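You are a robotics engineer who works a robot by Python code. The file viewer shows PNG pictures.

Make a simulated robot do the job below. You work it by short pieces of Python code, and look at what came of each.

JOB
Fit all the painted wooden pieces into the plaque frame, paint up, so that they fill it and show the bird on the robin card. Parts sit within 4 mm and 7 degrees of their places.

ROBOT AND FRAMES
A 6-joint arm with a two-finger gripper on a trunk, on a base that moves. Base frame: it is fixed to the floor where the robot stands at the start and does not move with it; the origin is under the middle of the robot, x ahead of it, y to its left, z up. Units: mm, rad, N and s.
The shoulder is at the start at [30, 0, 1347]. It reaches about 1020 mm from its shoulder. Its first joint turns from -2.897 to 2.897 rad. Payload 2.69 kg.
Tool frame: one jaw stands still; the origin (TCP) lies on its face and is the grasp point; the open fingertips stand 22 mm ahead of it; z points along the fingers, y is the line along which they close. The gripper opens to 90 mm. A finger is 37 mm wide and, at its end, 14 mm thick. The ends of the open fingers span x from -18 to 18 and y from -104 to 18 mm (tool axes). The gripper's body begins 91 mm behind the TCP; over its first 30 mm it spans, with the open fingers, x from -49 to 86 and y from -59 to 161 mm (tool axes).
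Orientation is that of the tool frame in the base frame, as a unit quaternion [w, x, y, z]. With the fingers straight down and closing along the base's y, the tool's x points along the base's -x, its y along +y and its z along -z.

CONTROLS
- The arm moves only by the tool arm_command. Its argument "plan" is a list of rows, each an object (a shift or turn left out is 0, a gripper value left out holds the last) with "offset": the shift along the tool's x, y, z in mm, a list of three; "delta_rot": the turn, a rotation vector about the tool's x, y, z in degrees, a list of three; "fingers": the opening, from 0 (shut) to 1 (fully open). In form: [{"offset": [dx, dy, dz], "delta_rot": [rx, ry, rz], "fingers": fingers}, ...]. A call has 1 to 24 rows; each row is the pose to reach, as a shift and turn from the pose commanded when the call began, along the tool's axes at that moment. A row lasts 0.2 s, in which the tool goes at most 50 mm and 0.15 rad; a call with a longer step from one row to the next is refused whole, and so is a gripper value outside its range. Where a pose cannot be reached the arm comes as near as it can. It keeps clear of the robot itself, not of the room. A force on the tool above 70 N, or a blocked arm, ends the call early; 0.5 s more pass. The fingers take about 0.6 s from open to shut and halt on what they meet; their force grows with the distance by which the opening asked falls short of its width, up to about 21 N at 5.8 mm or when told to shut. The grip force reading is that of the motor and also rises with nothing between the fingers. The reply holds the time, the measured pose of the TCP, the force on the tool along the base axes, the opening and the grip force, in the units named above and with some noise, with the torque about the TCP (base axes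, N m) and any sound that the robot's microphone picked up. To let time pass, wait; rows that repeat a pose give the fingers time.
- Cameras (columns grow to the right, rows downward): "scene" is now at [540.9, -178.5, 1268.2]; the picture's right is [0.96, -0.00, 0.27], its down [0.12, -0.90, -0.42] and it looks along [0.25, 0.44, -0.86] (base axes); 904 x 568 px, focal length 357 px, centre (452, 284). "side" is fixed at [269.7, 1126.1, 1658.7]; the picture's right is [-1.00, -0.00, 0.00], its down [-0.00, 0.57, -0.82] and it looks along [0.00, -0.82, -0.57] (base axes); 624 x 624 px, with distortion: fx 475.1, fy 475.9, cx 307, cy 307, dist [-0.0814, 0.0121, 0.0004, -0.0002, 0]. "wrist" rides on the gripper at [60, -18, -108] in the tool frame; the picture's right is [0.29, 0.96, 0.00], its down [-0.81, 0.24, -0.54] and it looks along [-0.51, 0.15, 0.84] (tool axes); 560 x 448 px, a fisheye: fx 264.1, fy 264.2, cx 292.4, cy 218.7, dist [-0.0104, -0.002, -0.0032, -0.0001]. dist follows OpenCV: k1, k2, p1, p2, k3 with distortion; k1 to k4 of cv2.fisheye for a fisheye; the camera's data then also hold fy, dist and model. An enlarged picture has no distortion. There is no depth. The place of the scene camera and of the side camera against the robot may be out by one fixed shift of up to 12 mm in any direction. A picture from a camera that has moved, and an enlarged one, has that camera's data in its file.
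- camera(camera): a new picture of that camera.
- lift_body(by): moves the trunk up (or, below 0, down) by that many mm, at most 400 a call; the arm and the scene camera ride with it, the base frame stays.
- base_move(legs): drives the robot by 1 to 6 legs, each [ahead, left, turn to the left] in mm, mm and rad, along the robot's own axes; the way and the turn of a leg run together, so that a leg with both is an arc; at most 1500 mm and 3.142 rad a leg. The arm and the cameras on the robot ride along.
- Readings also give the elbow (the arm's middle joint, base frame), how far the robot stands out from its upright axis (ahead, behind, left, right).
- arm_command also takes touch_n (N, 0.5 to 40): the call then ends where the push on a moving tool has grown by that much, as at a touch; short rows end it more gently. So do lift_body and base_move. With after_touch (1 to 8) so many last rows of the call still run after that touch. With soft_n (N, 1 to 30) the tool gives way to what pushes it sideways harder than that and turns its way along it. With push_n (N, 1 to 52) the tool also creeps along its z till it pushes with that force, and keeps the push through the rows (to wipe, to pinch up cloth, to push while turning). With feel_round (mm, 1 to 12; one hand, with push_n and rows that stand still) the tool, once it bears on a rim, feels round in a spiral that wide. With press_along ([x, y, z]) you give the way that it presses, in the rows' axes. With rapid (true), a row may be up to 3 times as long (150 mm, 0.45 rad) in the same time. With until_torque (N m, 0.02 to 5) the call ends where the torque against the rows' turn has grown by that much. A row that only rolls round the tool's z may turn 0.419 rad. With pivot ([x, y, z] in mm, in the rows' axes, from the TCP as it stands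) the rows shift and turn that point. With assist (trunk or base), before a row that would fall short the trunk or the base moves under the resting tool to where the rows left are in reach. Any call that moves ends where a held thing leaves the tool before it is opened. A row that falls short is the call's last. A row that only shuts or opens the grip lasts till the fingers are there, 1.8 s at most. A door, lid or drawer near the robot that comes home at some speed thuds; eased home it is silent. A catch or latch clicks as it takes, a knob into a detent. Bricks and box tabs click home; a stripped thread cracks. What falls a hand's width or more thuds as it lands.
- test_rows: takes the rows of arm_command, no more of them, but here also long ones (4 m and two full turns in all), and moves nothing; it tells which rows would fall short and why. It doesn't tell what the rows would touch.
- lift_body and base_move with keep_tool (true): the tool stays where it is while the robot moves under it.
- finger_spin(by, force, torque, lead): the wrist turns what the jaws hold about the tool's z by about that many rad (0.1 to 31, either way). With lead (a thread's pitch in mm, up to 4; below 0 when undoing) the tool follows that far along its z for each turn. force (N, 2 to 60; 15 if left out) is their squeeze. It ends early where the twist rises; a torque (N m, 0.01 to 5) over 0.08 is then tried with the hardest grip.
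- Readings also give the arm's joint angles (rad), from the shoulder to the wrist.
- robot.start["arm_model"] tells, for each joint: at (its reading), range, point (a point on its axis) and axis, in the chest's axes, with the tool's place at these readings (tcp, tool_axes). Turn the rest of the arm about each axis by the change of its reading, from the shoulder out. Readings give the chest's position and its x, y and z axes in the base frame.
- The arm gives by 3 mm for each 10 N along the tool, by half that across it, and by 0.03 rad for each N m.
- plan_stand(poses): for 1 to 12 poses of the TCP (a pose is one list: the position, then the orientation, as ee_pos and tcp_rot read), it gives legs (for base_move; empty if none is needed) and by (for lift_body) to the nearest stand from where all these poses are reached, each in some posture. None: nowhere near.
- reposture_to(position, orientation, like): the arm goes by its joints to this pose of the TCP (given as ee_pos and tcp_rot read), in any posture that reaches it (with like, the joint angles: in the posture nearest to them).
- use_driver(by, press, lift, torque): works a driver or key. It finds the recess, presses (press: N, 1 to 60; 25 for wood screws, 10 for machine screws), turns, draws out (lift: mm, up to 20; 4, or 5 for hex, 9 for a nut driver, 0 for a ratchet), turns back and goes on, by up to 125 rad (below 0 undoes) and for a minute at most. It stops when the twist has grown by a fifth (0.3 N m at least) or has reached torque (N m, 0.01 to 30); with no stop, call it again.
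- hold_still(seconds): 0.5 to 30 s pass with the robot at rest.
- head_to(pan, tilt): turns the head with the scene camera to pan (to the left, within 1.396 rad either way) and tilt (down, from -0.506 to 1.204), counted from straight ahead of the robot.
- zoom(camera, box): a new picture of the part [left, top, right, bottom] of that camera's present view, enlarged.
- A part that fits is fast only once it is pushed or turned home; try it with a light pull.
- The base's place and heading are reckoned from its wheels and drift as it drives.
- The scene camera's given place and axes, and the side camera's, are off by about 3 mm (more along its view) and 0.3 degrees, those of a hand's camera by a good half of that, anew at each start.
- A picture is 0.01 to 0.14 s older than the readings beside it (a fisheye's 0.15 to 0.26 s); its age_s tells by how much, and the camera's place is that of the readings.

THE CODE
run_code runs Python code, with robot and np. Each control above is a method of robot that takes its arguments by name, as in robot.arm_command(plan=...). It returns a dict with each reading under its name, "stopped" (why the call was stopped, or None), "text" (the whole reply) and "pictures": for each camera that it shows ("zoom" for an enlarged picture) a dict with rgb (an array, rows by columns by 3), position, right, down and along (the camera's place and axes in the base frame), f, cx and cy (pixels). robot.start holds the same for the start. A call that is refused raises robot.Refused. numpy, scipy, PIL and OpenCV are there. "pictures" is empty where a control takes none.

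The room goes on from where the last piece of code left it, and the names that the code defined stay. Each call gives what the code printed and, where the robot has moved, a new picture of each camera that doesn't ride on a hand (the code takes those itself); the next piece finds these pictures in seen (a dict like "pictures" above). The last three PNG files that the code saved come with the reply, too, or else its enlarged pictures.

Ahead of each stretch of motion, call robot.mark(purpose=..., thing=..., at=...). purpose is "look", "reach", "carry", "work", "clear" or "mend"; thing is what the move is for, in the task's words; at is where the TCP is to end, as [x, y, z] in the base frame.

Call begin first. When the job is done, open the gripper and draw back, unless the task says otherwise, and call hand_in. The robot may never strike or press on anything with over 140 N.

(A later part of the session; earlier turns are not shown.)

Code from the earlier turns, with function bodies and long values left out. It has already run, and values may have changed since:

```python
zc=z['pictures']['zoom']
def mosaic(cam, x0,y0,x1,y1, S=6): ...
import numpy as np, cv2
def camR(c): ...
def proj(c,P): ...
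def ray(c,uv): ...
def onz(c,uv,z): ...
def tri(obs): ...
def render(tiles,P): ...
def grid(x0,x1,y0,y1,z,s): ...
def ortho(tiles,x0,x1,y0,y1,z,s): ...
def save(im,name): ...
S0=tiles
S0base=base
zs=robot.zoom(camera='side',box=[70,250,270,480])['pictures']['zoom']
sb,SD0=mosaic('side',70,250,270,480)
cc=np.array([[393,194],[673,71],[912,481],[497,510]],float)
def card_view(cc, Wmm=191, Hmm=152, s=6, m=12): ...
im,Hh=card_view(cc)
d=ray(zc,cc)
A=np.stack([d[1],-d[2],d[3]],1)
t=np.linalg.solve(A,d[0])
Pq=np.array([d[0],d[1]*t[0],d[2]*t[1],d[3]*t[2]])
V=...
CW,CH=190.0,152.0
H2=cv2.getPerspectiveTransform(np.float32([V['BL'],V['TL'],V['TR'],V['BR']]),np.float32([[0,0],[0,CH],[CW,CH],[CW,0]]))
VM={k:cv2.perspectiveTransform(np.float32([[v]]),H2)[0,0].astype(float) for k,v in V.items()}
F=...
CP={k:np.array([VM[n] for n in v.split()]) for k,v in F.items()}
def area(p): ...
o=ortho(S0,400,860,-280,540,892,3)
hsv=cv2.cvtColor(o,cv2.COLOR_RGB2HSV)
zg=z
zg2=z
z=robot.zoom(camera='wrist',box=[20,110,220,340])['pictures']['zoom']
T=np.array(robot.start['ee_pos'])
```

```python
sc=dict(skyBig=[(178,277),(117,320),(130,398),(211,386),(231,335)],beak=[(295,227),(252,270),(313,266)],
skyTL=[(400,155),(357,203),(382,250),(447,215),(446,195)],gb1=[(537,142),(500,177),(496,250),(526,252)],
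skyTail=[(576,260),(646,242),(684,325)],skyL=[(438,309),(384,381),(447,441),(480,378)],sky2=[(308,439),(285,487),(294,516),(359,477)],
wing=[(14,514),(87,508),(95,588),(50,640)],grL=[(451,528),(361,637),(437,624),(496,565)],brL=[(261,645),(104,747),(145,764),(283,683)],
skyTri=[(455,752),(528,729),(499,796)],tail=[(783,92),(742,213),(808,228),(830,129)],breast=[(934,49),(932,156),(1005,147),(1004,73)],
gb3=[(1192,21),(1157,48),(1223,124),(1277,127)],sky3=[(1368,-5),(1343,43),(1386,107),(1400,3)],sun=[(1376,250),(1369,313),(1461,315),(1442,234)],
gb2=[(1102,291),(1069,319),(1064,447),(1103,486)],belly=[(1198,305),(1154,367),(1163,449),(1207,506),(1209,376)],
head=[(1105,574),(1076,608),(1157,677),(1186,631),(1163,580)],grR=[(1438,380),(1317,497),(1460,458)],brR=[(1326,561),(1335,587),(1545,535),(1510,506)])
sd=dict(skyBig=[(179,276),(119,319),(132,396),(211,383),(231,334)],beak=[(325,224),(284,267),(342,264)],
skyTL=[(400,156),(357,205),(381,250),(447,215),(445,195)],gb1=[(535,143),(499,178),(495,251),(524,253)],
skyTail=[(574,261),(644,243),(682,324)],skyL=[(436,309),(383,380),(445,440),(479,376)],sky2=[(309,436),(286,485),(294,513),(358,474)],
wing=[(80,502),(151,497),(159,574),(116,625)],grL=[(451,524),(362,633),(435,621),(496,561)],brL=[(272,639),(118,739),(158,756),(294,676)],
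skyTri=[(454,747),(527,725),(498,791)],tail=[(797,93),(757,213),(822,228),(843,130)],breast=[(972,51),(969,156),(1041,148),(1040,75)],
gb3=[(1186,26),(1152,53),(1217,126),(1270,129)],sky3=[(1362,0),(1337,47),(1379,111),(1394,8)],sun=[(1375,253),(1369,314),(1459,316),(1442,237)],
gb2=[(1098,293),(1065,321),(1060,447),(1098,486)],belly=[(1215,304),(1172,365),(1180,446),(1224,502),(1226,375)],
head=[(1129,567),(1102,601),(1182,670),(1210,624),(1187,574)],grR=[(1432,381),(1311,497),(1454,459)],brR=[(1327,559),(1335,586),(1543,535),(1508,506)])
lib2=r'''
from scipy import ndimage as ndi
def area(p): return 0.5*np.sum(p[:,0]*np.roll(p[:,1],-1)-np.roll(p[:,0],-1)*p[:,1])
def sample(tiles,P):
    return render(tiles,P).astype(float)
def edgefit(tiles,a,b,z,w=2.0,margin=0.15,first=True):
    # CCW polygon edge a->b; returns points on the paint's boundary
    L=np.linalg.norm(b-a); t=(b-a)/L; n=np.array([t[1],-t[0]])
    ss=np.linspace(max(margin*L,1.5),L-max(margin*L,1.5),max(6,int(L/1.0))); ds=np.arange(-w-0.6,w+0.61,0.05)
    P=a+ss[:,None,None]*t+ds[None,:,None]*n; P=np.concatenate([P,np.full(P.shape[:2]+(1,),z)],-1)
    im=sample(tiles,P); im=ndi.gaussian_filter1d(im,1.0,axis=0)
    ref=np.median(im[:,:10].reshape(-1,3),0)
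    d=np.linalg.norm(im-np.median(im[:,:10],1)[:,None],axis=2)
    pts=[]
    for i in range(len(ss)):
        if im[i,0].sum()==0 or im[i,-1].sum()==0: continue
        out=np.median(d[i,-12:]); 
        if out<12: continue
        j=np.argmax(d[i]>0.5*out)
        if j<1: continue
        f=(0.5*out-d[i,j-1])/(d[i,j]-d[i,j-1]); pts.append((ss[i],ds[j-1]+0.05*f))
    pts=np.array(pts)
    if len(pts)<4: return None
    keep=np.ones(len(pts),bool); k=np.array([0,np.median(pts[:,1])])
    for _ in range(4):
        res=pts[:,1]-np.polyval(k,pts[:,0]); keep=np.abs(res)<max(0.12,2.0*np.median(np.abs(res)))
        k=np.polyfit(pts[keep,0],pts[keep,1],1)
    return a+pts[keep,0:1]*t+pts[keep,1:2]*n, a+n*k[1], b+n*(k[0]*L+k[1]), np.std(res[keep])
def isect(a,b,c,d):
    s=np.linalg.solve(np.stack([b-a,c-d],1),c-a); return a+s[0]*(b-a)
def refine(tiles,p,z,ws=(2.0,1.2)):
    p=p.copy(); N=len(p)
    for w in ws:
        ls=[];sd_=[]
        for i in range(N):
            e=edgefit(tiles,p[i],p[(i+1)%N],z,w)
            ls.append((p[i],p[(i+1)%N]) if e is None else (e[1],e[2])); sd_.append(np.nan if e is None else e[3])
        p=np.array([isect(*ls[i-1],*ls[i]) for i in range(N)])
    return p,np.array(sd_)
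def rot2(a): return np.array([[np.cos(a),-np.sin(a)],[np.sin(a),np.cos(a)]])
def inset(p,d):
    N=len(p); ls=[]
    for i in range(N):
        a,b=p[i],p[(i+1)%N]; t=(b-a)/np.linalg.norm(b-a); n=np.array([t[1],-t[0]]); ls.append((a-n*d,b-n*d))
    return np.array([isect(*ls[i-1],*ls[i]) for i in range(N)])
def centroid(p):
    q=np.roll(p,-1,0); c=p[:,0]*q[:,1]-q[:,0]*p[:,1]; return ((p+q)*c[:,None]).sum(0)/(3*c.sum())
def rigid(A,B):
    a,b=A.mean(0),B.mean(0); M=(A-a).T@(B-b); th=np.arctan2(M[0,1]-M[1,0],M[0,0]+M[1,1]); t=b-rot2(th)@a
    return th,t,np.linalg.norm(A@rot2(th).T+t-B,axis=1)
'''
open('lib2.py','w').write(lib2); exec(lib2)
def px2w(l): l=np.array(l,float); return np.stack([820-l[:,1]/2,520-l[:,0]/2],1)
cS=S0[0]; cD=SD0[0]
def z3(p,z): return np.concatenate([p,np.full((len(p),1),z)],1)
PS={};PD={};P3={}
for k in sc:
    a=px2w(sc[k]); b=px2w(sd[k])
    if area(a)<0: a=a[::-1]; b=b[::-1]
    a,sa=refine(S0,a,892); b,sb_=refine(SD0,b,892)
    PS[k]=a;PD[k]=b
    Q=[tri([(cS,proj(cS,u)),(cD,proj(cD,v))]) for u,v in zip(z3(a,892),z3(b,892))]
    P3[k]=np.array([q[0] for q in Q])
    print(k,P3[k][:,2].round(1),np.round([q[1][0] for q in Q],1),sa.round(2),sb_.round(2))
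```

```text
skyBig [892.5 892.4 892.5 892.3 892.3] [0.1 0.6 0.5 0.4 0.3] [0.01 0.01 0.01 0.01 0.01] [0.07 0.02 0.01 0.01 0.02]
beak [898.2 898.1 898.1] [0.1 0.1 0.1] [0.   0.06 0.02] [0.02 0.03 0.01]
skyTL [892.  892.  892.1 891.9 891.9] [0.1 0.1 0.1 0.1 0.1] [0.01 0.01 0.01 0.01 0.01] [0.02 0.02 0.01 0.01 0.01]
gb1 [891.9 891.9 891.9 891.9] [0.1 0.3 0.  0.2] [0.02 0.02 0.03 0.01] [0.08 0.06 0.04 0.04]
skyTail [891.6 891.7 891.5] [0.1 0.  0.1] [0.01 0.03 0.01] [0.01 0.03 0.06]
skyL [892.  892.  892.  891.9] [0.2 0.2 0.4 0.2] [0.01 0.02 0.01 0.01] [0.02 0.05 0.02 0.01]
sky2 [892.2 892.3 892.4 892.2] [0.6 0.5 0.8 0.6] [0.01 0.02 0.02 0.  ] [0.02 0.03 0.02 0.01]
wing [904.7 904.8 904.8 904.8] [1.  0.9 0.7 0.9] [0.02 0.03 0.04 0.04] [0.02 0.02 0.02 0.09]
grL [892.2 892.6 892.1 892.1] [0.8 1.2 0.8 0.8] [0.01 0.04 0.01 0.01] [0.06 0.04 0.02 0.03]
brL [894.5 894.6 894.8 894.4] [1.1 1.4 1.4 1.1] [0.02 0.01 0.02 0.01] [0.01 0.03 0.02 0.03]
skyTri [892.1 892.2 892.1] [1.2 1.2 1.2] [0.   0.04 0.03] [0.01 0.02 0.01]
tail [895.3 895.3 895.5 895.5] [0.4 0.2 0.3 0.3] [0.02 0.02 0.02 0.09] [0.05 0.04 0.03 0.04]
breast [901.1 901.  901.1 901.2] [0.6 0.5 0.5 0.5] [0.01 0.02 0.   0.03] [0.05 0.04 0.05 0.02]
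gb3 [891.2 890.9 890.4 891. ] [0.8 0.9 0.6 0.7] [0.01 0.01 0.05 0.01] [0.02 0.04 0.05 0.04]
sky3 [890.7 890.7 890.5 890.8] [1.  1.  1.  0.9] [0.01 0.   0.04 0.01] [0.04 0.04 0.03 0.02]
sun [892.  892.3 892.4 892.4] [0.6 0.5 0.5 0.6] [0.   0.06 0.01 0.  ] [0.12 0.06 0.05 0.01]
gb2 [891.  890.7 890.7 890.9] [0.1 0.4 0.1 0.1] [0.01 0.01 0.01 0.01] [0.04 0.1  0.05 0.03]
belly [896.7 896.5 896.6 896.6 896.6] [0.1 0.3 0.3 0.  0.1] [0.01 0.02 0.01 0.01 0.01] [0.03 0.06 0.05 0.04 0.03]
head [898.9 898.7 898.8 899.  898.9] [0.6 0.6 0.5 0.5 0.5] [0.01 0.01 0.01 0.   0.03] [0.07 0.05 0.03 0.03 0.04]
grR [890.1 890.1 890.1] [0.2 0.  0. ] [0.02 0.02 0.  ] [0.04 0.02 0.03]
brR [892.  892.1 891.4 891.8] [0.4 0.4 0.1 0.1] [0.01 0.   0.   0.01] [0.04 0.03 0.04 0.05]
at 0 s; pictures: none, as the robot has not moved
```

```python
from scipy.optimize import least_squares
MATCH={}
for k in sc:
    z=P3[k][:,2].mean()
    m=onz(cS,proj(cS,z3(PS[k],892)),z)[:,:2]
    c=CP[k]; N=len(c)
    best=min(((rigid(np.roll(inset(c,0.6),-s,0),m)[2].max(),s) for s in range(N)))
    s=best[1]; m=np.roll(m,s,0); PS[k]=np.roll(PS[k],s,0); PD[k]=np.roll(PD[k],s,0); P3[k]=np.roll(P3[k],s,0)
    def res(x):
        q=inset(c,x[3])@rot2(x[0]).T+x[1:3]
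        out=[]
        for i in range(N):
            t=q[(i+1)%N]-q[i]; t/=np.linalg.norm(t); n=np.array([t[1],-t[0]])
            out+= [n@(m[i]-q[i]),n@(m[(i+1)%N]-q[i])]
        return out
    th,t,_=rigid(c,m); r_=least_squares(res,[th,*t,0.5])
    MATCH[k]=r_.x
    print(f"{k:8s} z={z:.1f} rot={np.degrees(r_.x[0]):7.1f} inset={r_.x[3]:.2f} maxres={np.abs(r_.fun).max():.2f}",centroid(m).round(1),np.linalg.norm(np.roll(m,-1,0)-m,axis=1).round(1))
fin=np.array([[460.1,207.6],[489.2,18.6],[640.5,42.3],[610.6,231.5]])
a=ortho(S0,440,680,-20,270,889.4,5); save(a,'fr.png')
a=ortho(SD0,440,680,-20,270,889.4,5); save(a,'fr2.png')
```

```text
skyBig   z=892.4 rot=   59.1 inset=0.21 maxres=0.23 [648.5 434.4] [40.3 26.6 39.3 37.1 40.2]
beak     z=898.2 rot=  -65.4 inset=0.23 maxres=0.11 [690.3 368. ] [29.9 22.  29.8]
skyTL    z=892.0 rot=   27.8 inset=0.20 maxres=0.12 [718.1 319.5] [37.9  9.8 30.4 32.  26.3]
gb1      z=891.9 rot=   -6.0 inset=0.29 maxres=0.14 [719.3 262.4] [14.5 56.2 21.9 41.8]
skyTail  z=891.6 rot= -141.5 inset=0.27 maxres=0.10 [682.3 202.9] [36.6 63.5 46. ]
skyL     z=892.0 rot= -126.4 inset=0.19 maxres=0.12 [631.4 302.7] [45.1 43.7 36.3 40.5]
sky2     z=892.3 rot=  121.9 inset=0.22 maxres=0.07 [580.9 362.4] [31.7 26.9 15.4 37.4]
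wing     z=904.8 rot= -157.0 inset=0.20 maxres=0.17 [539.2 468.8] [35.4 64.4 33.6 39.3]
grL      z=892.3 rot=  140.6 inset=0.29 maxres=0.11 [527.  302.6] [29.8 71.7 37.2 43.8]
brL      z=894.6 rot=  120.8 inset=0.25 maxres=0.18 [466.3 416.6] [22.  94.6 23.4 79.9]
skyTri   z=892.1 rot=  155.3 inset=0.21 maxres=0.10 [440.2 273.1] [39.3 31.8 36.8]
tail     z=895.4 rot=  -39.4 inset=0.09 maxres=0.26 [735.  123.1] [33.4 50.7 30.  64.9]
breast   z=901.1 rot=   -1.7 inset=0.16 maxres=0.19 [761.5  31.7] [36.2 35.7 35.7 52.9]
gb3      z=890.9 rot=   38.8 inset=0.22 maxres=0.27 [781.2 -85.8] [27.2 67.8 22.2 49.7]
sky3     z=890.7 rot=  172.1 inset=0.17 maxres=0.10 [ 800.  -167.5] [15.4 28.7 40.  52.6]
sun      z=892.3 rot=  -76.2 inset=0.10 maxres=0.18 [ 679.9 -186.9] [32.2 46.8 41.4 34.1]
gb2      z=890.9 rot=  177.9 inset=0.23 maxres=0.21 [625.9 -22.4] [21.9 64.9 27.3 98.1]
belly    z=896.6 rot= -174.2 inset=0.08 maxres=0.21 [617.2 -74.2] [37.2 42.1 35.4 65.2 35.5]
head     z=898.9 rot= -130.7 inset=0.22 maxres=0.14 [511.2 -50.1] [22.3 52.8 26.5 28.6 27.4]
grR      z=890.1 rot=  -75.8 inset=-0.57 maxres=0.82 [ 597.4 -180.3] [82.6 41.3 92.3]
brR      z=891.8 rot=  104.1 inset=0.09 maxres=0.30 [ 546.8 -196.6] [ 23.7  95.5  14.6 110.3]
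at 0 s; pictures: fr.png, fr2.png
```

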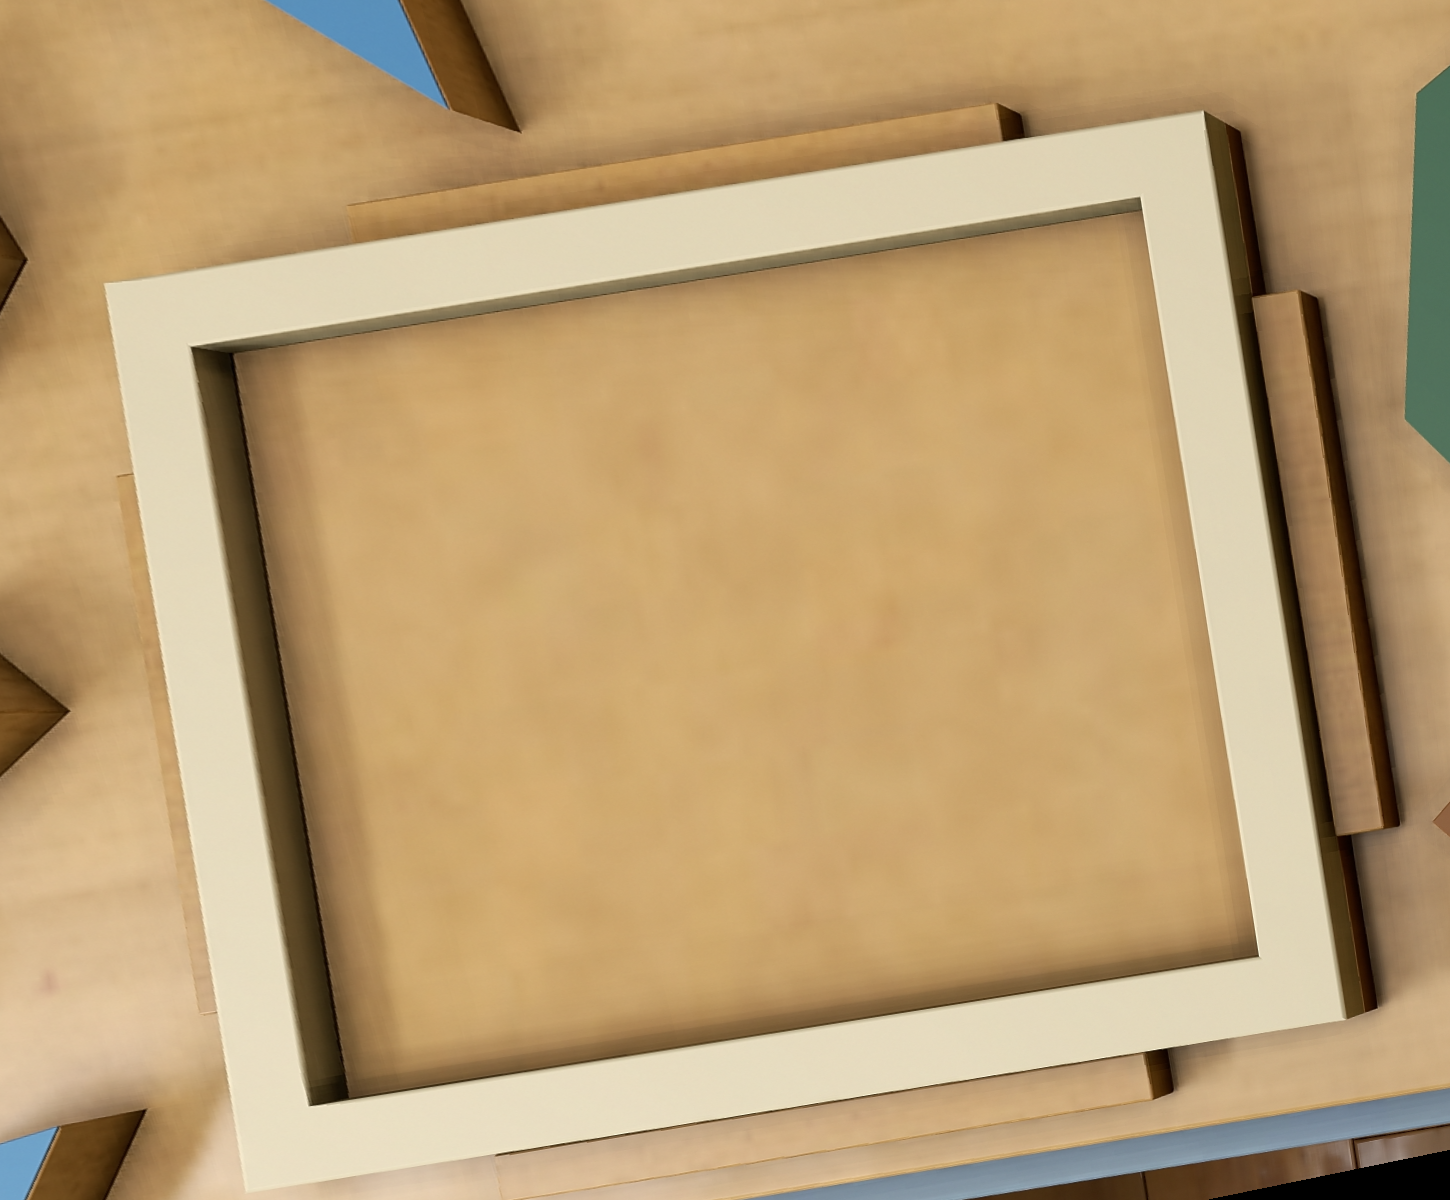

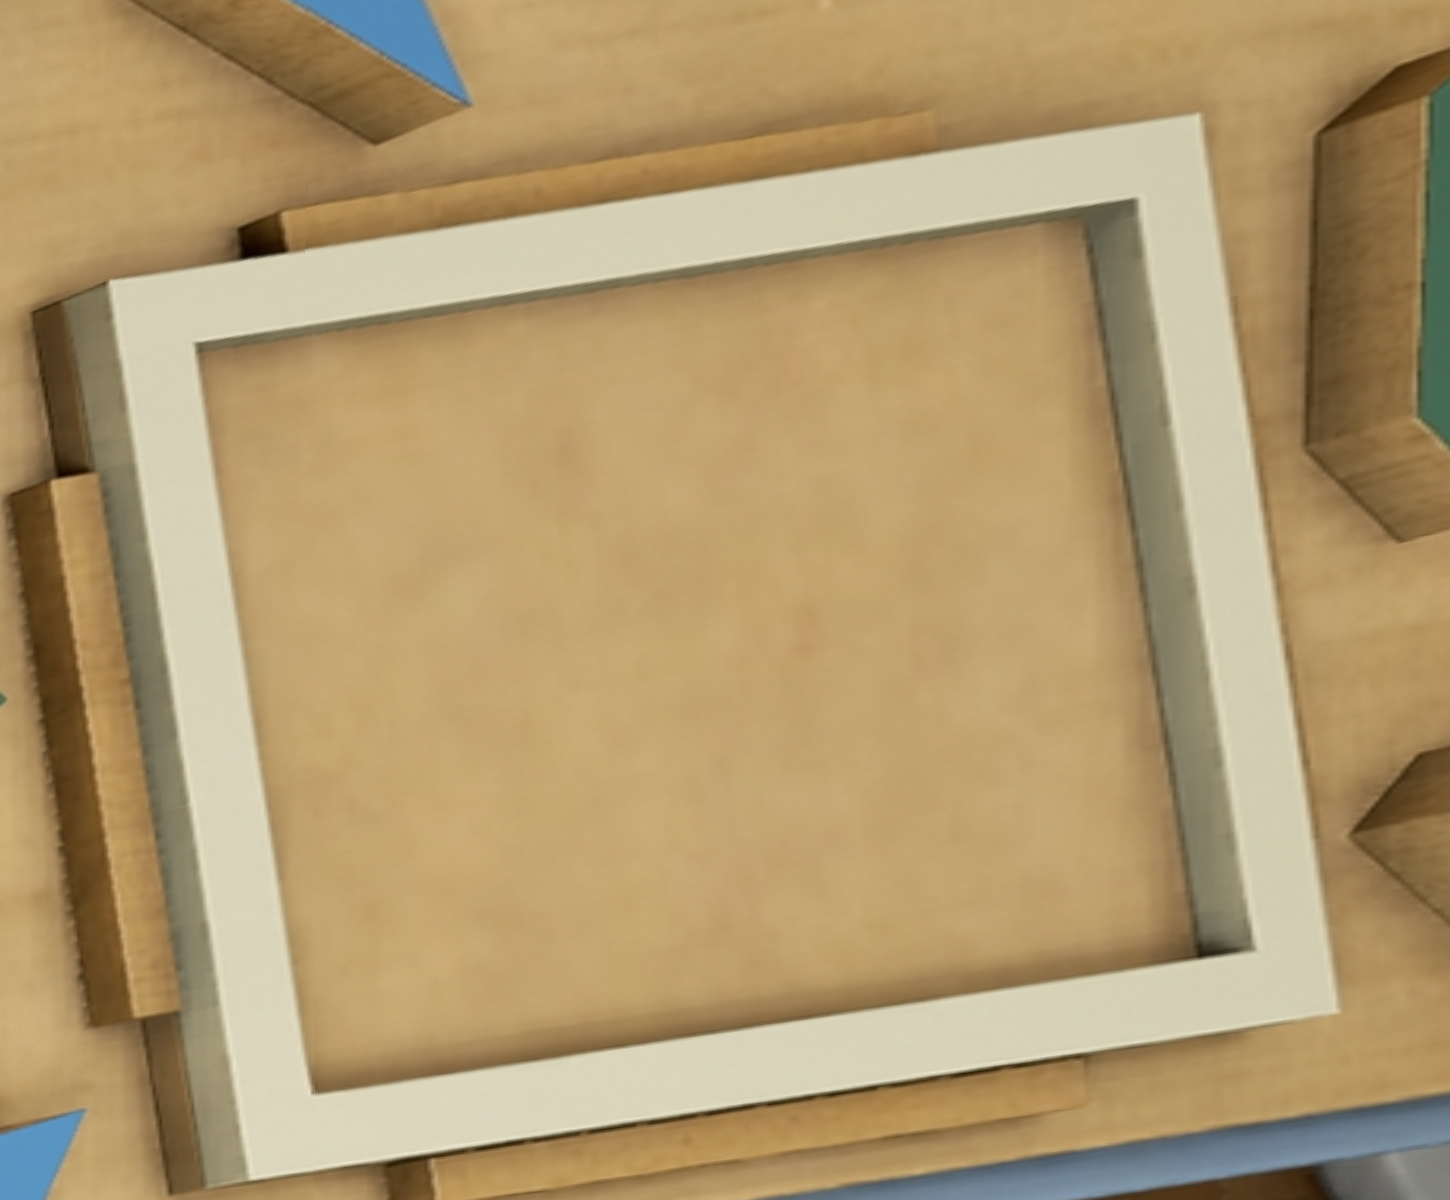

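```python
F['grR']='c2 r3 r2 w2'; CP['grR']=np.array([VM[n] for n in F['grR'].split()])
z=robot.zoom(camera='wrist',box=[60,110,160,230])['pictures']['zoom']; save(z['rgb'],'g2.png'); zg4=z
z=robot.zoom(camera='wrist',box=[50,220,160,330])['pictures']['zoom']; save(z['rgb'],'g3.png'); zg5=z
z=robot.zoom(camera='side',box=[210,125,260,175])['pictures']['zoom']; save(z['rgb'],'g1.png'); zg6=z
for z in (zg4,zg5): print({a:b for a,b in z.items() if a!='rgb'})
```

```text
{'position': array([ 458. , -354.6, 1292.1]), 'right': array([-2.873e-01,  9.578e-01,  5.000e-04]), 'down': array([0.809 , 0.2424, 0.5355]), 'along': array([ 0.5128,  0.1542, -0.8445]), 'f': 683.6, 'cx': 935.9, 'cy': 478.1, 'age_s': 0.236}
{'position': array([ 458. , -354.6, 1292.1]), 'right': array([-2.873e-01,  9.578e-01,  5.000e-04]), 'down': array([0.809 , 0.2424, 0.5355]), 'along': array([ 0.5128,  0.1542, -0.8445]), 'f': 586.4, 'cx': 882.4, 'cy': 75.6, 'age_s': 0.236}
at 0 s; pictures: g2.png, g3.png, g1.png
```

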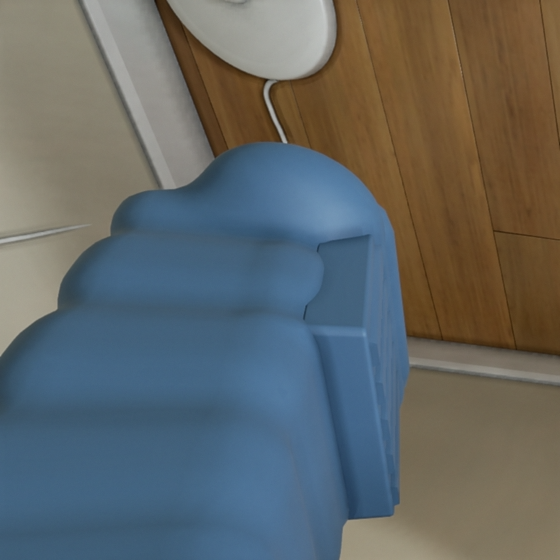

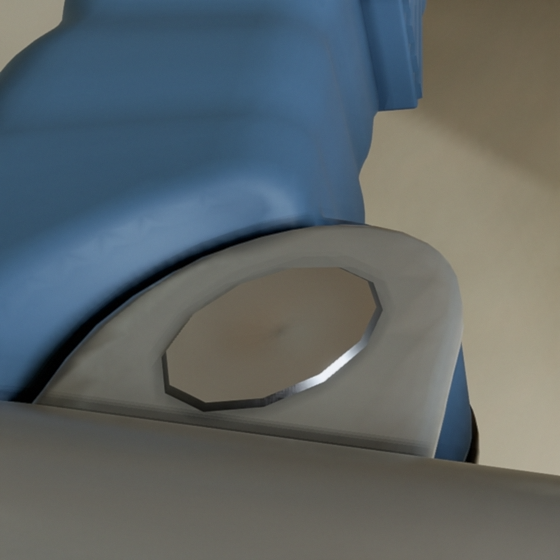

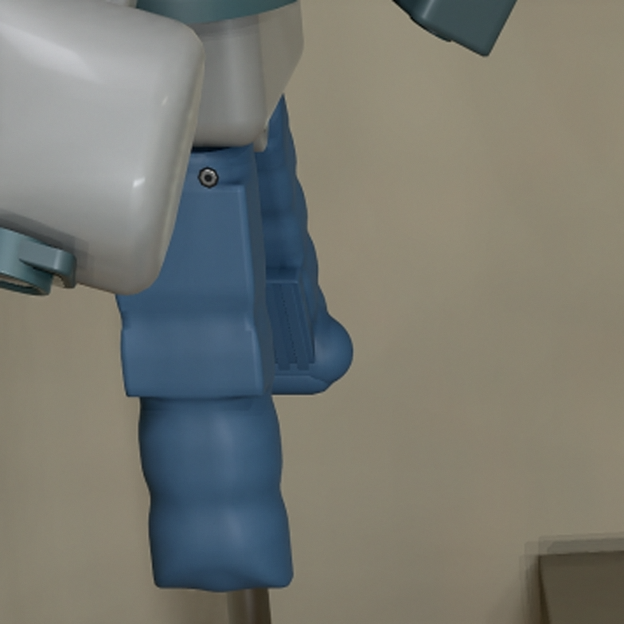

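```python
def sidebottom(tiles,cam,p,ztop,zlo=-34,zhi=-11):
    out=[]
    N=len(p)
    for i in range(N):
        a,b=p[i],p[(i+1)%N]; L=np.linalg.norm(b-a); t=(b-a)/L; n=np.array([t[1],-t[0]])
        v=np.asarray(cam['position'])-np.array([*(a+b)/2,ztop]); 
        k=n@v[:2]/v[2]
        if k<0.2 or L<14: continue
        ss=np.linspace(0.2*L,0.8*L,20); dz=np.arange(zhi,zlo,-0.1)
        P=np.zeros((20,len(dz),3)); P[...,:2]=(a+ss[:,None]*t)[:,None]; P[...,2]=ztop+dz
        g=sample(tiles,P).mean((0,2)); g=ndi.gaussian_filter1d(np.log(g+1),2,order=1)
        j=np.argmax(g); out.append((round(-dz[j],1),round(k,2),round(g[j]*100,1)))
    return out
for k in sc:
    z=P3[k][:,2].mean()
    m=onz(cS,proj(cS,z3(PS[k],892)),z)[:,:2]
    m2=onz(cD,proj(cD,z3(PD[k],892)),z)[:,:2]
    print(k,round(z,1),[tuple(map(float,x)) for x in sidebottom(S0,cS,m,z)],'|',[tuple(map(float,x)) for x in sidebottom(SD0,cD,m2,z)])
```

```text
skyBig 892.4 [(16.0, 0.51, 6.0), (16.0, 1.55, 33.6), (16.0, 0.95, 16.5)] | [(15.9, 0.3, 1.1), (16.0, 0.95, 5.8)]
beak 898.2 [(22.0, 0.46, 4.7), (21.9, 1.15, 26.1)] | [(21.6, 0.49, 2.9), (27.4, 0.32, 1.4)]
skyTL 892.0 [(16.0, 1.0, 19.1), (15.9, 0.45, 6.0)] | [(21.6, 0.37, 1.5), (17.1, 1.18, 9.7)]
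gb1 891.9 [(16.2, 0.3, 2.3), (16.0, 1.2, 32.9)] | [(15.8, 0.68, 3.7), (22.3, 0.21, 1.5), (16.1, 1.07, 7.9)]
skyTail 891.6 [(16.0, 0.73, 15.4)] | [(15.9, 1.06, 5.5)]
skyL 892.0 [(16.0, 1.19, 31.8), (16.0, 0.91, 19.7)] | [(15.7, 0.56, 2.3), (15.9, 1.06, 4.9)]
sky2 892.3 [(16.0, 0.76, 15.0), (16.0, 0.82, 16.3)] | [(15.8, 0.72, 5.5), (15.9, 1.05, 4.9)]
wing 904.8 [(28.1, 1.3, 26.3), (28.1, 1.73, 34.2)] | [(27.7, 0.92, 5.7)]
grL 892.3 [(16.1, 0.76, 15.4), (16.1, 0.81, 20.0)] | [(15.8, 0.6, 6.8)]
brL 894.6 [(18.0, 1.36, 28.9), (18.0, 0.62, 14.3)] | [(17.6, 0.27, 2.7), (21.5, 0.52, 0.7)]
skyTri 892.1 [(16.0, 0.96, 28.5)] | [(16.0, 0.93, 1.8)]
tail 895.4 [(20.2, 0.26, 1.7), (20.2, 0.86, 23.0)] | [(19.8, 0.85, 3.6), (19.5, 1.03, 7.1)]
breast 901.1 [(26.2, 0.61, 9.4), (25.8, 0.51, 6.7)] | [(26.1, 0.43, 1.3), (25.6, 1.4, 7.5)]
gb3 890.9 [(15.9, 0.56, 7.7), (16.5, 0.2, 0.7)] | [(15.9, 0.73, 2.6), (15.9, 0.41, 3.1), (15.8, 1.61, 4.9)]
sky3 890.7 [(16.0, 0.32, 1.3)] | [(15.7, 1.07, 6.9), (15.9, 1.77, 4.9)]
sun 892.3 [(18.1, 0.32, 4.0)] | [(17.8, 1.63, 6.2), (17.9, 0.52, 1.3)]
gb2 890.9 [(15.9, 0.39, 7.8)] | [(15.5, 0.57, 5.9), (15.7, 1.47, 7.3), (15.8, 1.34, 5.4)]
belly 896.6 [(21.3, 0.25, 3.8), (31.7, 0.21, 2.5)] | [(21.5, 1.0, 8.0), (21.8, 1.6, 4.7), (21.8, 1.49, 4.2)]
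head 898.9 [(24.3, 0.3, 4.3)] | [(23.4, 0.92, 8.4), (23.9, 1.23, 3.3)]
grR 890.1 [] | [(15.7, 0.8, 3.6)]
brR 891.8 [] | [(17.9, 1.69, 4.6)]
at 0 s; pictures: none, as the robot has not moved
```

```python
from scipy.spatial.transform import Rotation as Rot
TH={k:16.0 for k in F}; TH.update(sun=18.,brL=18.,brR=18.,tail=20.,beak=22.,belly=22.,head=24.,breast=26.,wing=28.)
names=list(F)
def obs_poly(tiles,cam,p,z,ws=(1.5,1.0),edges=None):
    out=[]; N=len(p)
    for i in (range(N) if edges is None else edges):
        a,b=p[i],p[(i+1)%N]; e=None
        for w in ws:
            e=edgefit(tiles,a,b,z,w)
            if e is None: break
            a,b=e[1],e[2]
        if e is None or e[3]>0.15: continue
        for f in (0.2,0.8):
            q=a+(b-a)*f; d=np.array([*q,z])-cam['position']; out.append((i,camR(cam)@d/np.linalg.norm(d)))
    return out
OBS=[]
pose0={}
for k in names:
    z=P3[k][:,2].mean()
    for ci,(tl,cam,PP) in enumerate(((S0,cS,PS),(SD0,cD,PD))):
        m=onz(cam,proj(cam,z3(PP[k],892)),z)[:,:2]
        if k=='grR':
            th,t,_=rigid(CP[k][:3],m); m=inset(CP[k],0.2)@rot2(th).T+t
        if ci==0: pose0[k]=rigid(CP[k],m)[:2]
        for i,d in obs_poly(tl,cam,m,z): OBS.append((ci,k,i,d))
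# frame: inner and outer rim
fin=np.array([[460.1,207.6],[489.2,18.6],[640.5,42.3],[610.6,231.5]]); fout=np.array([[443,220.4],[476.9,1.5],[657.5,29.5],[623.2,248.2]])
for ci,(tl,cam) in enumerate(((S0,cS),(SD0,cD))):
    for i,d in obs_poly(tl,cam,fout,889.4,ws=(2.5,1.0)): OBS.append((ci,'fout',i,d))
    for i,d in obs_poly(tl,cam,fin[::-1],889.4,ws=(2.5,1.0)): OBS.append((ci,'fin',(2-i)%4,d))
print(len(OBS))
vn=list(VM); V0=np.array([VM[n] for n in vn])
FI={k:[vn.index(n) for n in F[k].split()] for k in names}
def rect(w,h): return np.array([[-w/2,-h/2],[w/2,-h/2],[w/2,h/2],[-w/2,h/2]])
def unpack(x):
    cams=x[:12].reshape(2,6); zb,d,sca=x[12:15]; fr=x[15:23]; ps=x[23:23+63].reshape(21,3); dv=x[86:].reshape(-1,2)
    return cams,zb,d,sca,fr,ps,dv
groups={}
for ci,k,i,d in OBS: groups.setdefault((ci,k),[]).append((i,d))
groups={g:(np.array([a for a,b in v]),np.array([b for a,b in v])) for g,v in groups.items()}
def edge_res(pos,R,idx,dirs,poly,z):
    D=dirs@R; Q=pos+D*((z-pos[2])/D[:,2])[:,None]
    a=poly[idx]; t=poly[(idx+1)%len(poly)]-a; t/=np.linalg.norm(t,axis=1,keepdims=True)
    return (Q[:,0]-a[:,0])*t[:,1]-(Q[:,1]-a[:,1])*t[:,0]
def resid(x):
    cams,zb,d,sca,fr,ps,dv=unpack(x); VV=V0*sca+dv; out=[]
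    C=[(c['position']+cams[j,:3],camR(c)@Rot.from_rotvec(cams[j,3:]).as_matrix().T) for j,c in enumerate((cS,cD))]
    pol={k:(inset(VV[FI[k]],d)@rot2(ps[j,0]).T+ps[j,1:],zb+TH[k]) for j,k in enumerate(names)}
    pol['fin']=(rect(fr[3],fr[4])@rot2(fr[0]).T+fr[1:3],zb+fr[7]); pol['fout']=(rect(fr[5],fr[6])@rot2(fr[0]).T+fr[1:3],zb+fr[7])
    for (ci,k),(idx,dirs) in groups.items(): out.append(edge_res(*C[ci],idx,dirs,*pol[k])/(0.05,0.15)[ci])
    out+= [cams[:,:3].ravel()/3,cams[:,3:].ravel()/0.005,dv.ravel()/0.1]
    return np.concatenate(out)
x0=np.concatenate([np.zeros(12),[876,0.25,1.0],[np.radians(-81.2),550,125,192,153,222,183,13.5],np.array([[pose0[k][0],*pose0[k][1]] for k in names]).ravel(),np.zeros(V0.size)])
B=least_squares(resid,x0,loss='soft_l1',x_scale='jac')
cams,zb,dI,sca,fr,ps,dv=unpack(B.x)
print(cams.round(4),zb,dI,sca,fr.round(3),np.abs(dv).max(),np.sqrt(np.mean(B.fun**2)))
print({n:(V0[i]*sca+dv[i]).round(2).tolist() for i,n in enumerate(vn)})
```

```text
372
[[ 1.2760e-01  3.9225e+00 -1.7278e+00  1.0000e-04 -2.0000e-03 -3.4000e-03]
 [-1.2760e-01 -3.9225e+00  1.7215e+00  1.3000e-03 -1.5000e-03  6.0000e-04]] 878.4319246358717 0.3016454309525637 0.9947956755113215 [ -1.418 551.435 125.224 189.843 151.97  220.008 181.786  13.92 ] 0.4330436020192159 1.0248098699935166
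{'BL': [0.02, 0.16], 'TL': [0.01, 151.25], 'TR': [189.08, 151.22], 'BR': [189.04, 0.13], 't1': [26.57, 151.15], 't2': [64.34, 151.19], 't3': [117.35, 151.24], 't4': [154.96, 151.18], 'l1': [0.02, 113.36], 'l2': [-0.01, 67.96], 'l3': [0.08, 37.77], 'l4': [0.01, 15.25], 'r1': [189.22, 109.69], 'r2': [189.01, 79.44], 'r3': [188.93, 37.88], 'r4': [188.98, 22.79], 'b1': [56.82, 0.04], 'b2': [121.05, 0.1], 'bk': [9.43, 109.62], 'h1': [37.87, 120.95], 'h2': [60.55, 135.99], 'h3': [86.97, 124.74], 'h4': [90.7, 98.39], 'h5': [37.85, 98.26], 's1': [143.76, 120.88], 'w1': [128.6, 86.83], 'w2': [143.7, 56.73], 'o1': [43.52, 62.35], 'o2': [79.36, 64.38], 'c1': [71.96, 37.81], 'c2': [113.47, 37.81], 'g1': [79.47, 37.78], 'g2': [94.58, 19.01], 'g3': [41.69, 16.74], 'g4': [139.85, 20.73]}
at 0 s; pictures: none, as the robot has not moved
```

```python
def q2R(q): return Rot.from_quat([q[1],q[2],q[3],q[0]]).as_matrix()
R0=q2R(robot.start['tcp_rot']); T0=np.array(robot.start['ee_pos'])
def totool(c,R,T):
    d=dict(c); d['position']=R.T@(c['position']-T)
    for k in('right','down','along'): d[k]=R.T@c[k]
    return d
ct=totool(zg2,R0,T0); print(ct['position'],camR(ct))
def onplane(c,uv,ax,val):
    d=ray(c,uv); p=np.asarray(c['position']); t=(val-p[ax])/d[...,ax]; return p+d*t[...,None]
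print(onplane(ct,[(197,110),(216,300),(150,452),(155,232)],1,0).round(1))
ct4=totool(zg4,R0,T0); ct5=totool(zg5,R0,T0); ctS=totool(zg6,R0,T0)
print('fixed tip by side',onplane(ctS,[(155,587),(293,587)],1,12).round(1))
for xx in (10,14,18): print(xx,onplane(ct4,[(393,516),(366,328)],0,xx).round(1), onplane(ct5,[(272,338)],0,xx+6).round(1))
print(onplane(ct4,[(372,236)],0,-12).round(1))
for yy in (-70,-80,-90): print(onplane(ctS,[(298,281),(314,362),(325,392),(352,352)],1,yy).round(1))
# card plane
a=tri([(S0base,(547,227)),(zs,(151,254))]); b=tri([(S0base,(641,549)),(zs,(215,47))]); c_=tri([(S0base,(564,255)),(zs,(152,207))]); print(a,b,c_)
n=np.cross(Pq[3]-Pq[0],Pq[1]-Pq[0]); n/=np.linalg.norm(n); print(n)
print(robot.test_rows(plan=[{'offset':[0,0,0],'delta_rot':[0,0,1]}])['text'])
```

```text
[  59.51891956  -19.08108044 -109.41956216] [[ 0.28730017  0.95783847  0.00201772]
 [-0.8079292   0.24346587 -0.53663282]
 [-0.51449881  0.15254453  0.84381345]]
[[ 17.3   0.   13.9]
 [ 16.7   0.  -48.8]
 [-12.5   0.  -48.6]
 [-13.6   0.   14.5]]
fixed tip by side [[-22.3  12.   13.5]
 [ 13.2  12.   13.5]]
10 [[ 10.  -56.5 -58.3]
 [ 10.  -79.1 -27. ]] [[ 16.  -46.3 -87.1]]
14 [[ 14.  -53.5 -62.5]
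 [ 14.  -74.3 -33.6]] [[ 20.  -43.8 -89.2]]
18 [[ 18.  -50.4 -66.6]
 [ 18.  -69.4 -40.3]] [[ 24.  -41.3 -91.2]]
[[ -12.  -130.3   49.2]]
[[  8.7 -70.  -40.9]
 [ 11.  -70.  -19.7]
 [ 13.2 -70.  -11.7]
 [ 21.3 -70.  -22.3]]
[[  7.1 -80.  -38. ]
 [  9.5 -80.  -16.7]
 [ 11.7 -80.   -8.7]
 [ 19.9 -80.  -19.3]]
[[  5.5 -90.  -35.2]
 [  7.9 -90.  -13.7]
 [ 10.2 -90.   -5.7]
 [ 18.4 -90.  -16.4]]
(array([808.90706432, 147.69860602, 861.40473097]), [np.float64(2.3003495669368546), np.float64(2.3003495669366836)]) (array([ 871.81489697, -267.841673  ,  861.57126182]), [np.float64(0.6617695798715136), np.float64(0.6617695798714855)]) (array([822.71486671,  90.69034594, 876.5628172 ]), [np.float64(0.6813657930988376), np.float64(0.6813657930990245)])
[-0.8502732  -0.16824175  0.49872858]
every row is in reach
at 0 s; pictures: scene, side
```

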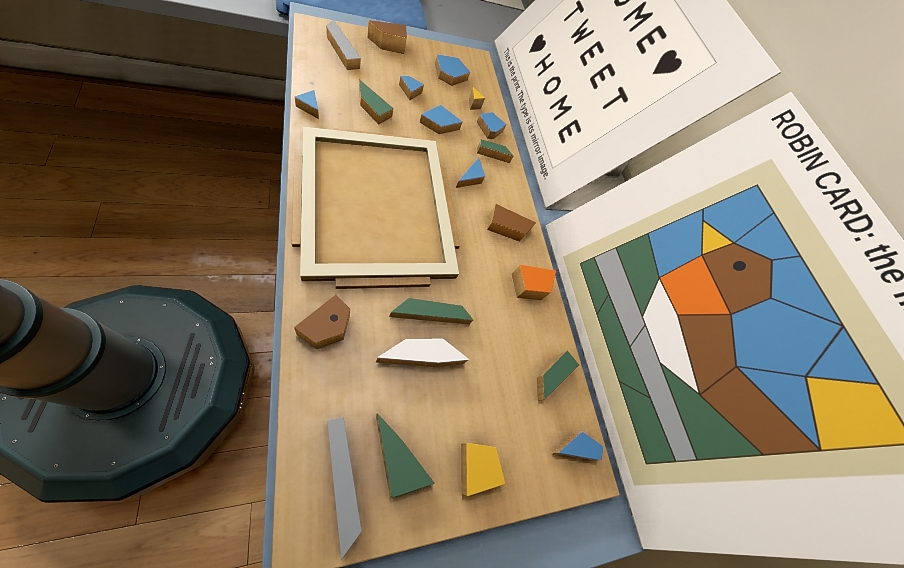

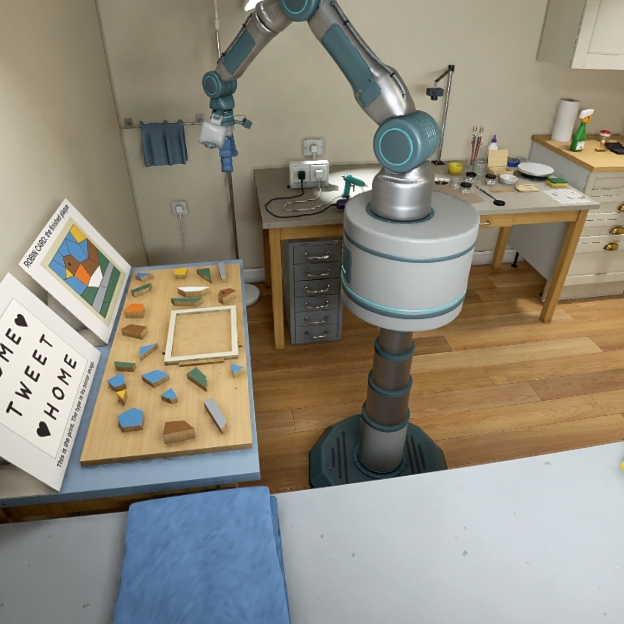

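```python
VV=V0*sca+dv
NOM={k:VV[FI[k]] for k in names}
SH={k:inset(NOM[k],dI) for k in names}
POSE={k:ps[j].copy() for j,k in enumerate(names)}
FR=fr.copy(); CC=np.array([189.05/2,151.3/2])
def overlap(A,B):
    # convex polygons: separation (>0 apart)
    best=-1e9
    for P,Q in((A,B),(B,A)):
        t=np.roll(P,-1,0)-P; n=np.stack([t[:,1],-t[:,0]],1); n/=np.linalg.norm(n,axis=1,keepdims=True)
        if area(P)<0: n=-n
        best=max(best,((Q@n.T).min(0)-(P*n).sum(1)).max())
    return best
def clipx(p,x0,x1):
    for sgn,v in((1,x0),(-1,x1)):
        o=[]
        for i in range(len(p)):
            a,b=p[i],p[(i+1)%len(p)]; da,db=sgn*(a[0]-v),sgn*(b[0]-v)
            if da>=0:o.append(a)
            if da*db<0:o.append(a+(b-a)*da/(da-db))
        p=np.array(o)
    return p
def box(x0,x1,y0,y1): return np.array([[x0,y0],[x1,y0],[x1,y1],[x0,y1]],float)
def grasps(k,hp=11,hf=14):
    p=SH[k]; N=len(p); out=[]; cen=centroid(p)
    for i in range(N):
        a,b=p[i],p[(i+1)%N]; L=np.linalg.norm(b-a); t=(b-a)/L; n=np.array([t[1],-t[0]])  # tool x = t (seen from above, z down), tool y = n
        for s in np.arange(-4,L+4,1.0):
            o=a+s*t; q=np.stack([(p-o)@t,(p-o)@n],1)
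            c=clipx(q,-hp,hp)
            if len(c)<3: continue
            j=np.argmin(c[:,1]); w=-c[j,1]; xc=c[j,0]
            lo,hi=max(-s,-hf),min(L-s,hf)
            if abs(abs(xc)-hp)<1e-6:
                # pad's edge bears on a sloping side
                sl=[ (c[m,1]-c[j,1])/abs(c[m,0]-xc) for m in((j-1)%len(c),(j+1)%len(c)) if abs(c[m,0]-xc)>1e-6]
                slope=np.degrees(np.arctan(min(sl))); kind='side'
            else: slope=0; kind='vert'
            marg=min(xc-lo,hi-xc)
            out.append(dict(k=k,e=i,s=s,o=o,t=t,n=n,w=w,xc=xc,kind=kind,slope=slope,marg=marg,lo=lo,hi=hi,com=(cen-o)@t))
    return out
for k in names:
    G=grasps(k); print(k,F[k])
    for e in range(len(SH[k])):
        g=[x for x in G if x['e']==e and x['w']<70 and abs(x['com'])<16 and ((x['kind']=='vert' and x['marg']>3 and abs(x['xc'])<8) or (x['kind']=='side' and x['slope']<14 and x['marg']>1))]
        if g:
            b=min(g,key=lambda x:abs(x['com'])*0.5+abs(x['xc'])*(x['kind']=='vert')); a=np.degrees(np.arctan2(b['n'][1],b['n'][0]))
            print(f"   e{e} s {g[0]['s']:.0f}..{g[-1]['s']:.0f} w={b['w']:.1f} {b['kind']} slope {b['slope']:.0f} marg {b['marg']:.1f} com {b['com']:.0f} psi pick {(a+np.degrees(POSE[k][0])+90)%360-90:.0f} place {(a+np.degrees(FR[0])+90)%360-90:.0f}")
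```

```text
skyTL TL l1 bk h1 t1
   e0 s 22..35 w=37.2 vert slope 0 marg 7.5 com -10 psi pick 208 place 99
   e2 s -1..14 w=41.5 vert slope 0 marg 6.7 com 7 psi pick -41 place 210
   e3 s 2..13 w=37.5 vert slope 0 marg 6.0 com 11 psi pick 48 place -61
   e4 s 9..24 w=41.0 vert slope 0 marg 9.3 com -7 psi pick 118 place 9
sky2 t1 h1 h2 t2
   e0 s 5..20 w=34.6 vert slope 0 marg 12.9 com 3 psi pick -38 place 119
   e1 s 1..15 w=30.6 vert slope 0 marg 7.1 com 9 psi pick 65 place 222
   e2 s -1..14 w=35.8 vert slope 0 marg 6.2 com -6 psi pick 108 place 265
   e3 s 18..33 w=29.4 vert slope 0 marg 11.0 com -7 psi pick 212 place 9
sky3 t2 h2 h3 t3
   e3 s 22..37 w=25.8 vert slope 0 marg 13.7 com 2 psi pick 262 place 9
skyBig t3 h3 h4 w1 s1
   e0 s 26..40 w=55.2 vert slope 0 marg 6.4 com -9 psi pick 190 place 50
   e1 s 4..19 w=55.0 vert slope 0 marg 11.6 com -0 psi pick 247 place 107
   e2 s 2..17 w=57.6 vert slope 0 marg 10.0 com 7 psi pick -48 place 172
   e3 s 10..25 w=52.8 vert slope 0 marg 13.5 com 4 psi pick 35 place 255
   e4 s 10..25 w=54.1 vert slope 0 marg 13.3 com -1 psi pick 100 place -40
skyTri t3 s1 t4
   e0 s 17..32 w=27.5 vert slope 0 marg 14.0 com -3 psi pick 16 place 140
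   e1 s 11..26 w=34.3 vert slope 0 marg 12.6 com -2 psi pick 135 place 258
   e2 s 3..18 w=29.4 vert slope 0 marg 10.8 com 5 psi pick 245 place 9
sun t4 s1 r1 TR
   e0 s 19..28 w=45.8 vert slope 0 marg 5.2 com -14 psi pick 83 place 78
   e1 s 7..38 w=38.8 side slope 14 marg 3.0 com 0 psi pick 180 place 175
   e2 s 7..19 w=44.7 vert slope 0 marg 11.2 com 11 psi pick -76 place -81
   e3 s 13..34 w=38.8 side slope 14 marg 3.0 com -0 psi pick 14 place 9
skyTail s1 w1 r1
   e1 s 18..33 w=25.8 vert slope 0 marg 13.5 com 4 psi pick 149 place 209
skyL l1 l2 o1 h5
   e0 s 12..32 w=41.1 side slope 9 marg 3.0 com -0 psi pick 54 place 99
   e2 s 10..39 w=41.0 side slope 9 marg 3.0 com -0 psi pick 243 place -72
   e3 s 16..28 w=41.5 vert slope 0 marg 13.4 com -11 psi pick -58 place -13
beak bk h5 h1
   e0 s 14..29 w=20.3 vert slope 0 marg 8.1 com -4 psi pick 183 place 167
   e1 s 3..18 w=27.3 vert slope 0 marg 10.9 com -0 psi pick -66 place -81
   e2 s 1..16 w=20.2 vert slope 0 marg 8.1 com 5 psi pick 46 place 30
head h1 h5 h4 h3 h2
   e0 s -4..10 w=51.6 side slope 8 marg 3.0 com -0 psi pick 49 place 99
   e1 s 15..30 w=37.0 vert slope 0 marg 13.5 com 2 psi pick 139 place 189
   e2 s 3..30 w=51.6 side slope 8 marg 3.0 com -0 psi pick 237 place -73
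breast h5 o1 o2 h4
   e0 s 4..16 w=51.5 vert slope 0 marg 8.0 com 12 psi pick 187 place 108
   e1 s 13..35 w=34.9 side slope 3 marg 3.0 com -0 psi pick -89 place 192
   e2 s 11..26 w=49.4 vert slope 0 marg 13.4 com -7 psi pick -20 place 260
   e3 s 12..43 w=34.9 side slope 3 marg 3.0 com -0 psi pick 88 place 9
wing h4 o2 w2 w1
   e0 s 15..30 w=62.5 vert slope 0 marg 12.9 com -6 psi pick 5 place 80
   e1 s 13..44 w=32.7 side slope 10 marg 3.0 com 0 psi pick 106 place 182
   e3 s -1..27 w=32.6 side slope 10 marg 3.0 com -0 psi pick -84 place -8
tail w1 w2 r2 r1
   e0 s 2..14 w=63.7 vert slope 0 marg 6.7 com 10 psi pick 167 place 125
   e1 s 13..43 w=31.3 side slope 6 marg 3.0 com -0 psi pick 257 place 215
   e2 s -1..14 w=59.7 vert slope 0 marg 6.6 com -2 psi pick -40 place -82
   e3 s 19..49 w=31.3 side slope 6 marg 3.0 com -0 psi pick 71 place 29
belly o1 c1 c2 w2 o2
   e1 s 4..35 w=25.8 side slope 7 marg 3.0 com -0 psi pick 96 place 189
   e3 s 34..51 w=25.8 side slope 7 marg 2.9 com -0 psi pick 269 place 2
grL l2 l3 c1 o1
   e1 s 13..43 w=27.3 side slope 7 marg 3.0 com -0 psi pick 51 place 189
   e3 s -2..28 w=27.4 side slope 7 marg 3.0 com -0 psi pick 223 place 1
grR c2 r3 r2 w2
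   e2 s 19..26 w=36.4 vert slope 0 marg 13.3 com 16 psi pick 42 place 35
brL l3 l4 g2 g1
   e1 s 27..58 w=20.7 side slope 2 marg 3.0 com -0 psi pick 33 place 191
   e3 s 21..52 w=20.7 side slope 2 marg 3.0 com -0 psi pick 211 place 9
brR g1 g2 r4 r3
   e1 s 26..57 w=17.0 side slope 2 marg 3.0 com -0 psi pick 16 place 191
   e3 s 37..68 w=17.0 side slope 2 marg 3.0 com -0 psi pick 194 place 9
gb1 l4 BL b1 g3
   e1 s 9..40 w=15.9 side slope 2 marg 3.0 com -0 psi pick 264 place 189
   e3 s 13..32 w=15.8 side slope 2 marg 3.0 com -0 psi pick 86 place 11
gb2 g3 b1 b2 g4
   e1 s 19..50 w=18.5 side slope 2 marg 3.0 com 0 psi pick 88 place 189
   e3 s 33..64 w=18.5 side slope 2 marg 3.0 com 0 psi pick -90 place 11
gb3 g4 b2 BR r4
   e1 s 23..54 w=21.3 side slope 2 marg 3.0 com 0 psi pick -51 place 189
   e3 s 14..45 w=21.3 side slope 2 marg 3.0 com 0 psi pick 131 place 11
at 0 s; pictures: none, as the robot has not moved
```

```python
import random
def tool2(g,poly): return g['o']+poly[:,0:1]*g['t']+poly[:,1:2]*g['n']
def cand(k,hp=11):
    return [x for x in grasps(k,hp) if x['w']<48+8*(k=='skyBig') and abs(x['com'])<15 and ((x['kind']=='vert' and x['marg']>5 and abs(x['xc'])<6.5) or (x['kind']=='side' and x['slope']<11 and x['marg']>1 and x['hi']-x['lo']>22))]
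CG={k:cand(k) for k in names}
CG['grR']=[x for x in grasps('grR') if abs(x['com'])<20 and x['kind']=='vert' and x['marg']>3 and abs(x['xc'])<8]
def ang(v): return np.degrees(np.arctan2(v[1],v[0]))
def wrapto(a,lo): return (a-lo)%360+lo
def f2w(p): return (p-CC)@rot2(FR[0]).T+FR[1:3]
def annotate(g,mv=(20,6)):
    k=g['k']; fx=tool2(g,box(-19,19,0.3,16)); mvp=tool2(g,box(-19,19,-g['w']-mv[0],-g['w']+mv[1]*0))
    g['hitF']={j for j in names if j!=k and overlap(fx,SH[j])<0.8}
    g['hitM']={j for j in names if j!=k and overlap(mvp,SH[j])<0.8}
    inside=lambda P:(P.min(0)>0.5).all() and (P.max(0)<2*CC-0.5).all()
    g['frF']=not inside(fx); g['frM']=not inside(mvp)
    pw=g['o']@rot2(POSE[k][0]).T+POSE[k][1:]; dw=f2w(g['o'])
    g['psi0']=wrapto(ang(g['n'])+np.degrees(POSE[k][0]),ang(pw)-90); g['psi1']=wrapto(ang(g['n'])+np.degrees(FR[0]),ang(dw)-90)
    g['ok']=all(abs(p-ang(w)-90)<168 for p,w in((g['psi0'],pw),(g['psi1'],dw)))
    g['pw']=pw; g['dw']=dw
for k in names:
    for g in CG[k]: annotate(g)
    CG[k]=[g for g in CG[k] if g['ok']]
def drop(g,placed,gd=7,low=0):
    k=g['k']; h=max([TH[j] for j in g['hitF']&placed]+[8*g['frF']]); h2=max([TH[j] for j in g['hitM']&placed]+[8*g['frM']])+low
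    return max(0,max(h,h2)+1-(TH[k]-gd))
def cost(order,**kw):
    placed=set(); c=0; out=[]
    for k in order:
        d,g=min(((drop(g,placed,**kw),g) for g in UG[k]),key=lambda x:x[0]); out.append((k,d,g)); c+=d+2*(d>0)+0.1*max(0,d-7)**2*5; placed.add(k)
    return c,out
UG={k:list({(frozenset(g['hitF']),frozenset(g['hitM']),g['frF'],g['frM']):g for g in CG[k]}.values()) for k in names}
def search(first=None,n=6000,**kw):
    o=sorted(names,key=lambda k:TH[k]); 
    if first: o.remove(first); o.insert(0,first)
    c=cost(o,**kw)[0]; best=(c,o)
    for it in range(n):
        q=list(o); i=random.randrange(bool(first),21); x=q.pop(i); q.insert(random.randrange(bool(first),21),x); c2=cost(q,**kw)[0]
        if c2<c or random.random()<np.exp((c-c2)/(3*(1-it/n)+0.01)): o,c=q,c2
        if c<best[0]: best=(c,o)
    return best
for f in (None,'sky2','gb2','sky3'):
    c,o=search(f); print(f,c,[(k,d,g['e']) for k,d,g in cost(o)[1]])
```

```text
Traceback (most recent call last):
  File "code16", line 42, in <module>
    c,o=search(f); print(f,c,[(k,d,g['e']) for k,d,g in cost(o)[1]])
        ~~~~~~^^^
  File "code16", line 35, in search
    c=cost(o,**kw)[0]; best=(c,o)
      ~~~~^^^^^^^^
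  File "code16", line 29, in cost
    d,g=min(((drop(g,placed,**kw),g) for g in UG[k]),key=lambda x:x[0]); out.append((k,d,g)); c+=d+2*(d>0)+0.1*max(0,d-7)**2*5; placed.add(k)
        ~~~^^^^^^^^^^^^^^^^^^^^^^^^^^^^^^^^^^^^^^^^^^^^^^^^^^^^^^^^^^^^
ValueError: min() iterable argument is empty
at 0 s; pictures: none, as the robot has not moved
```

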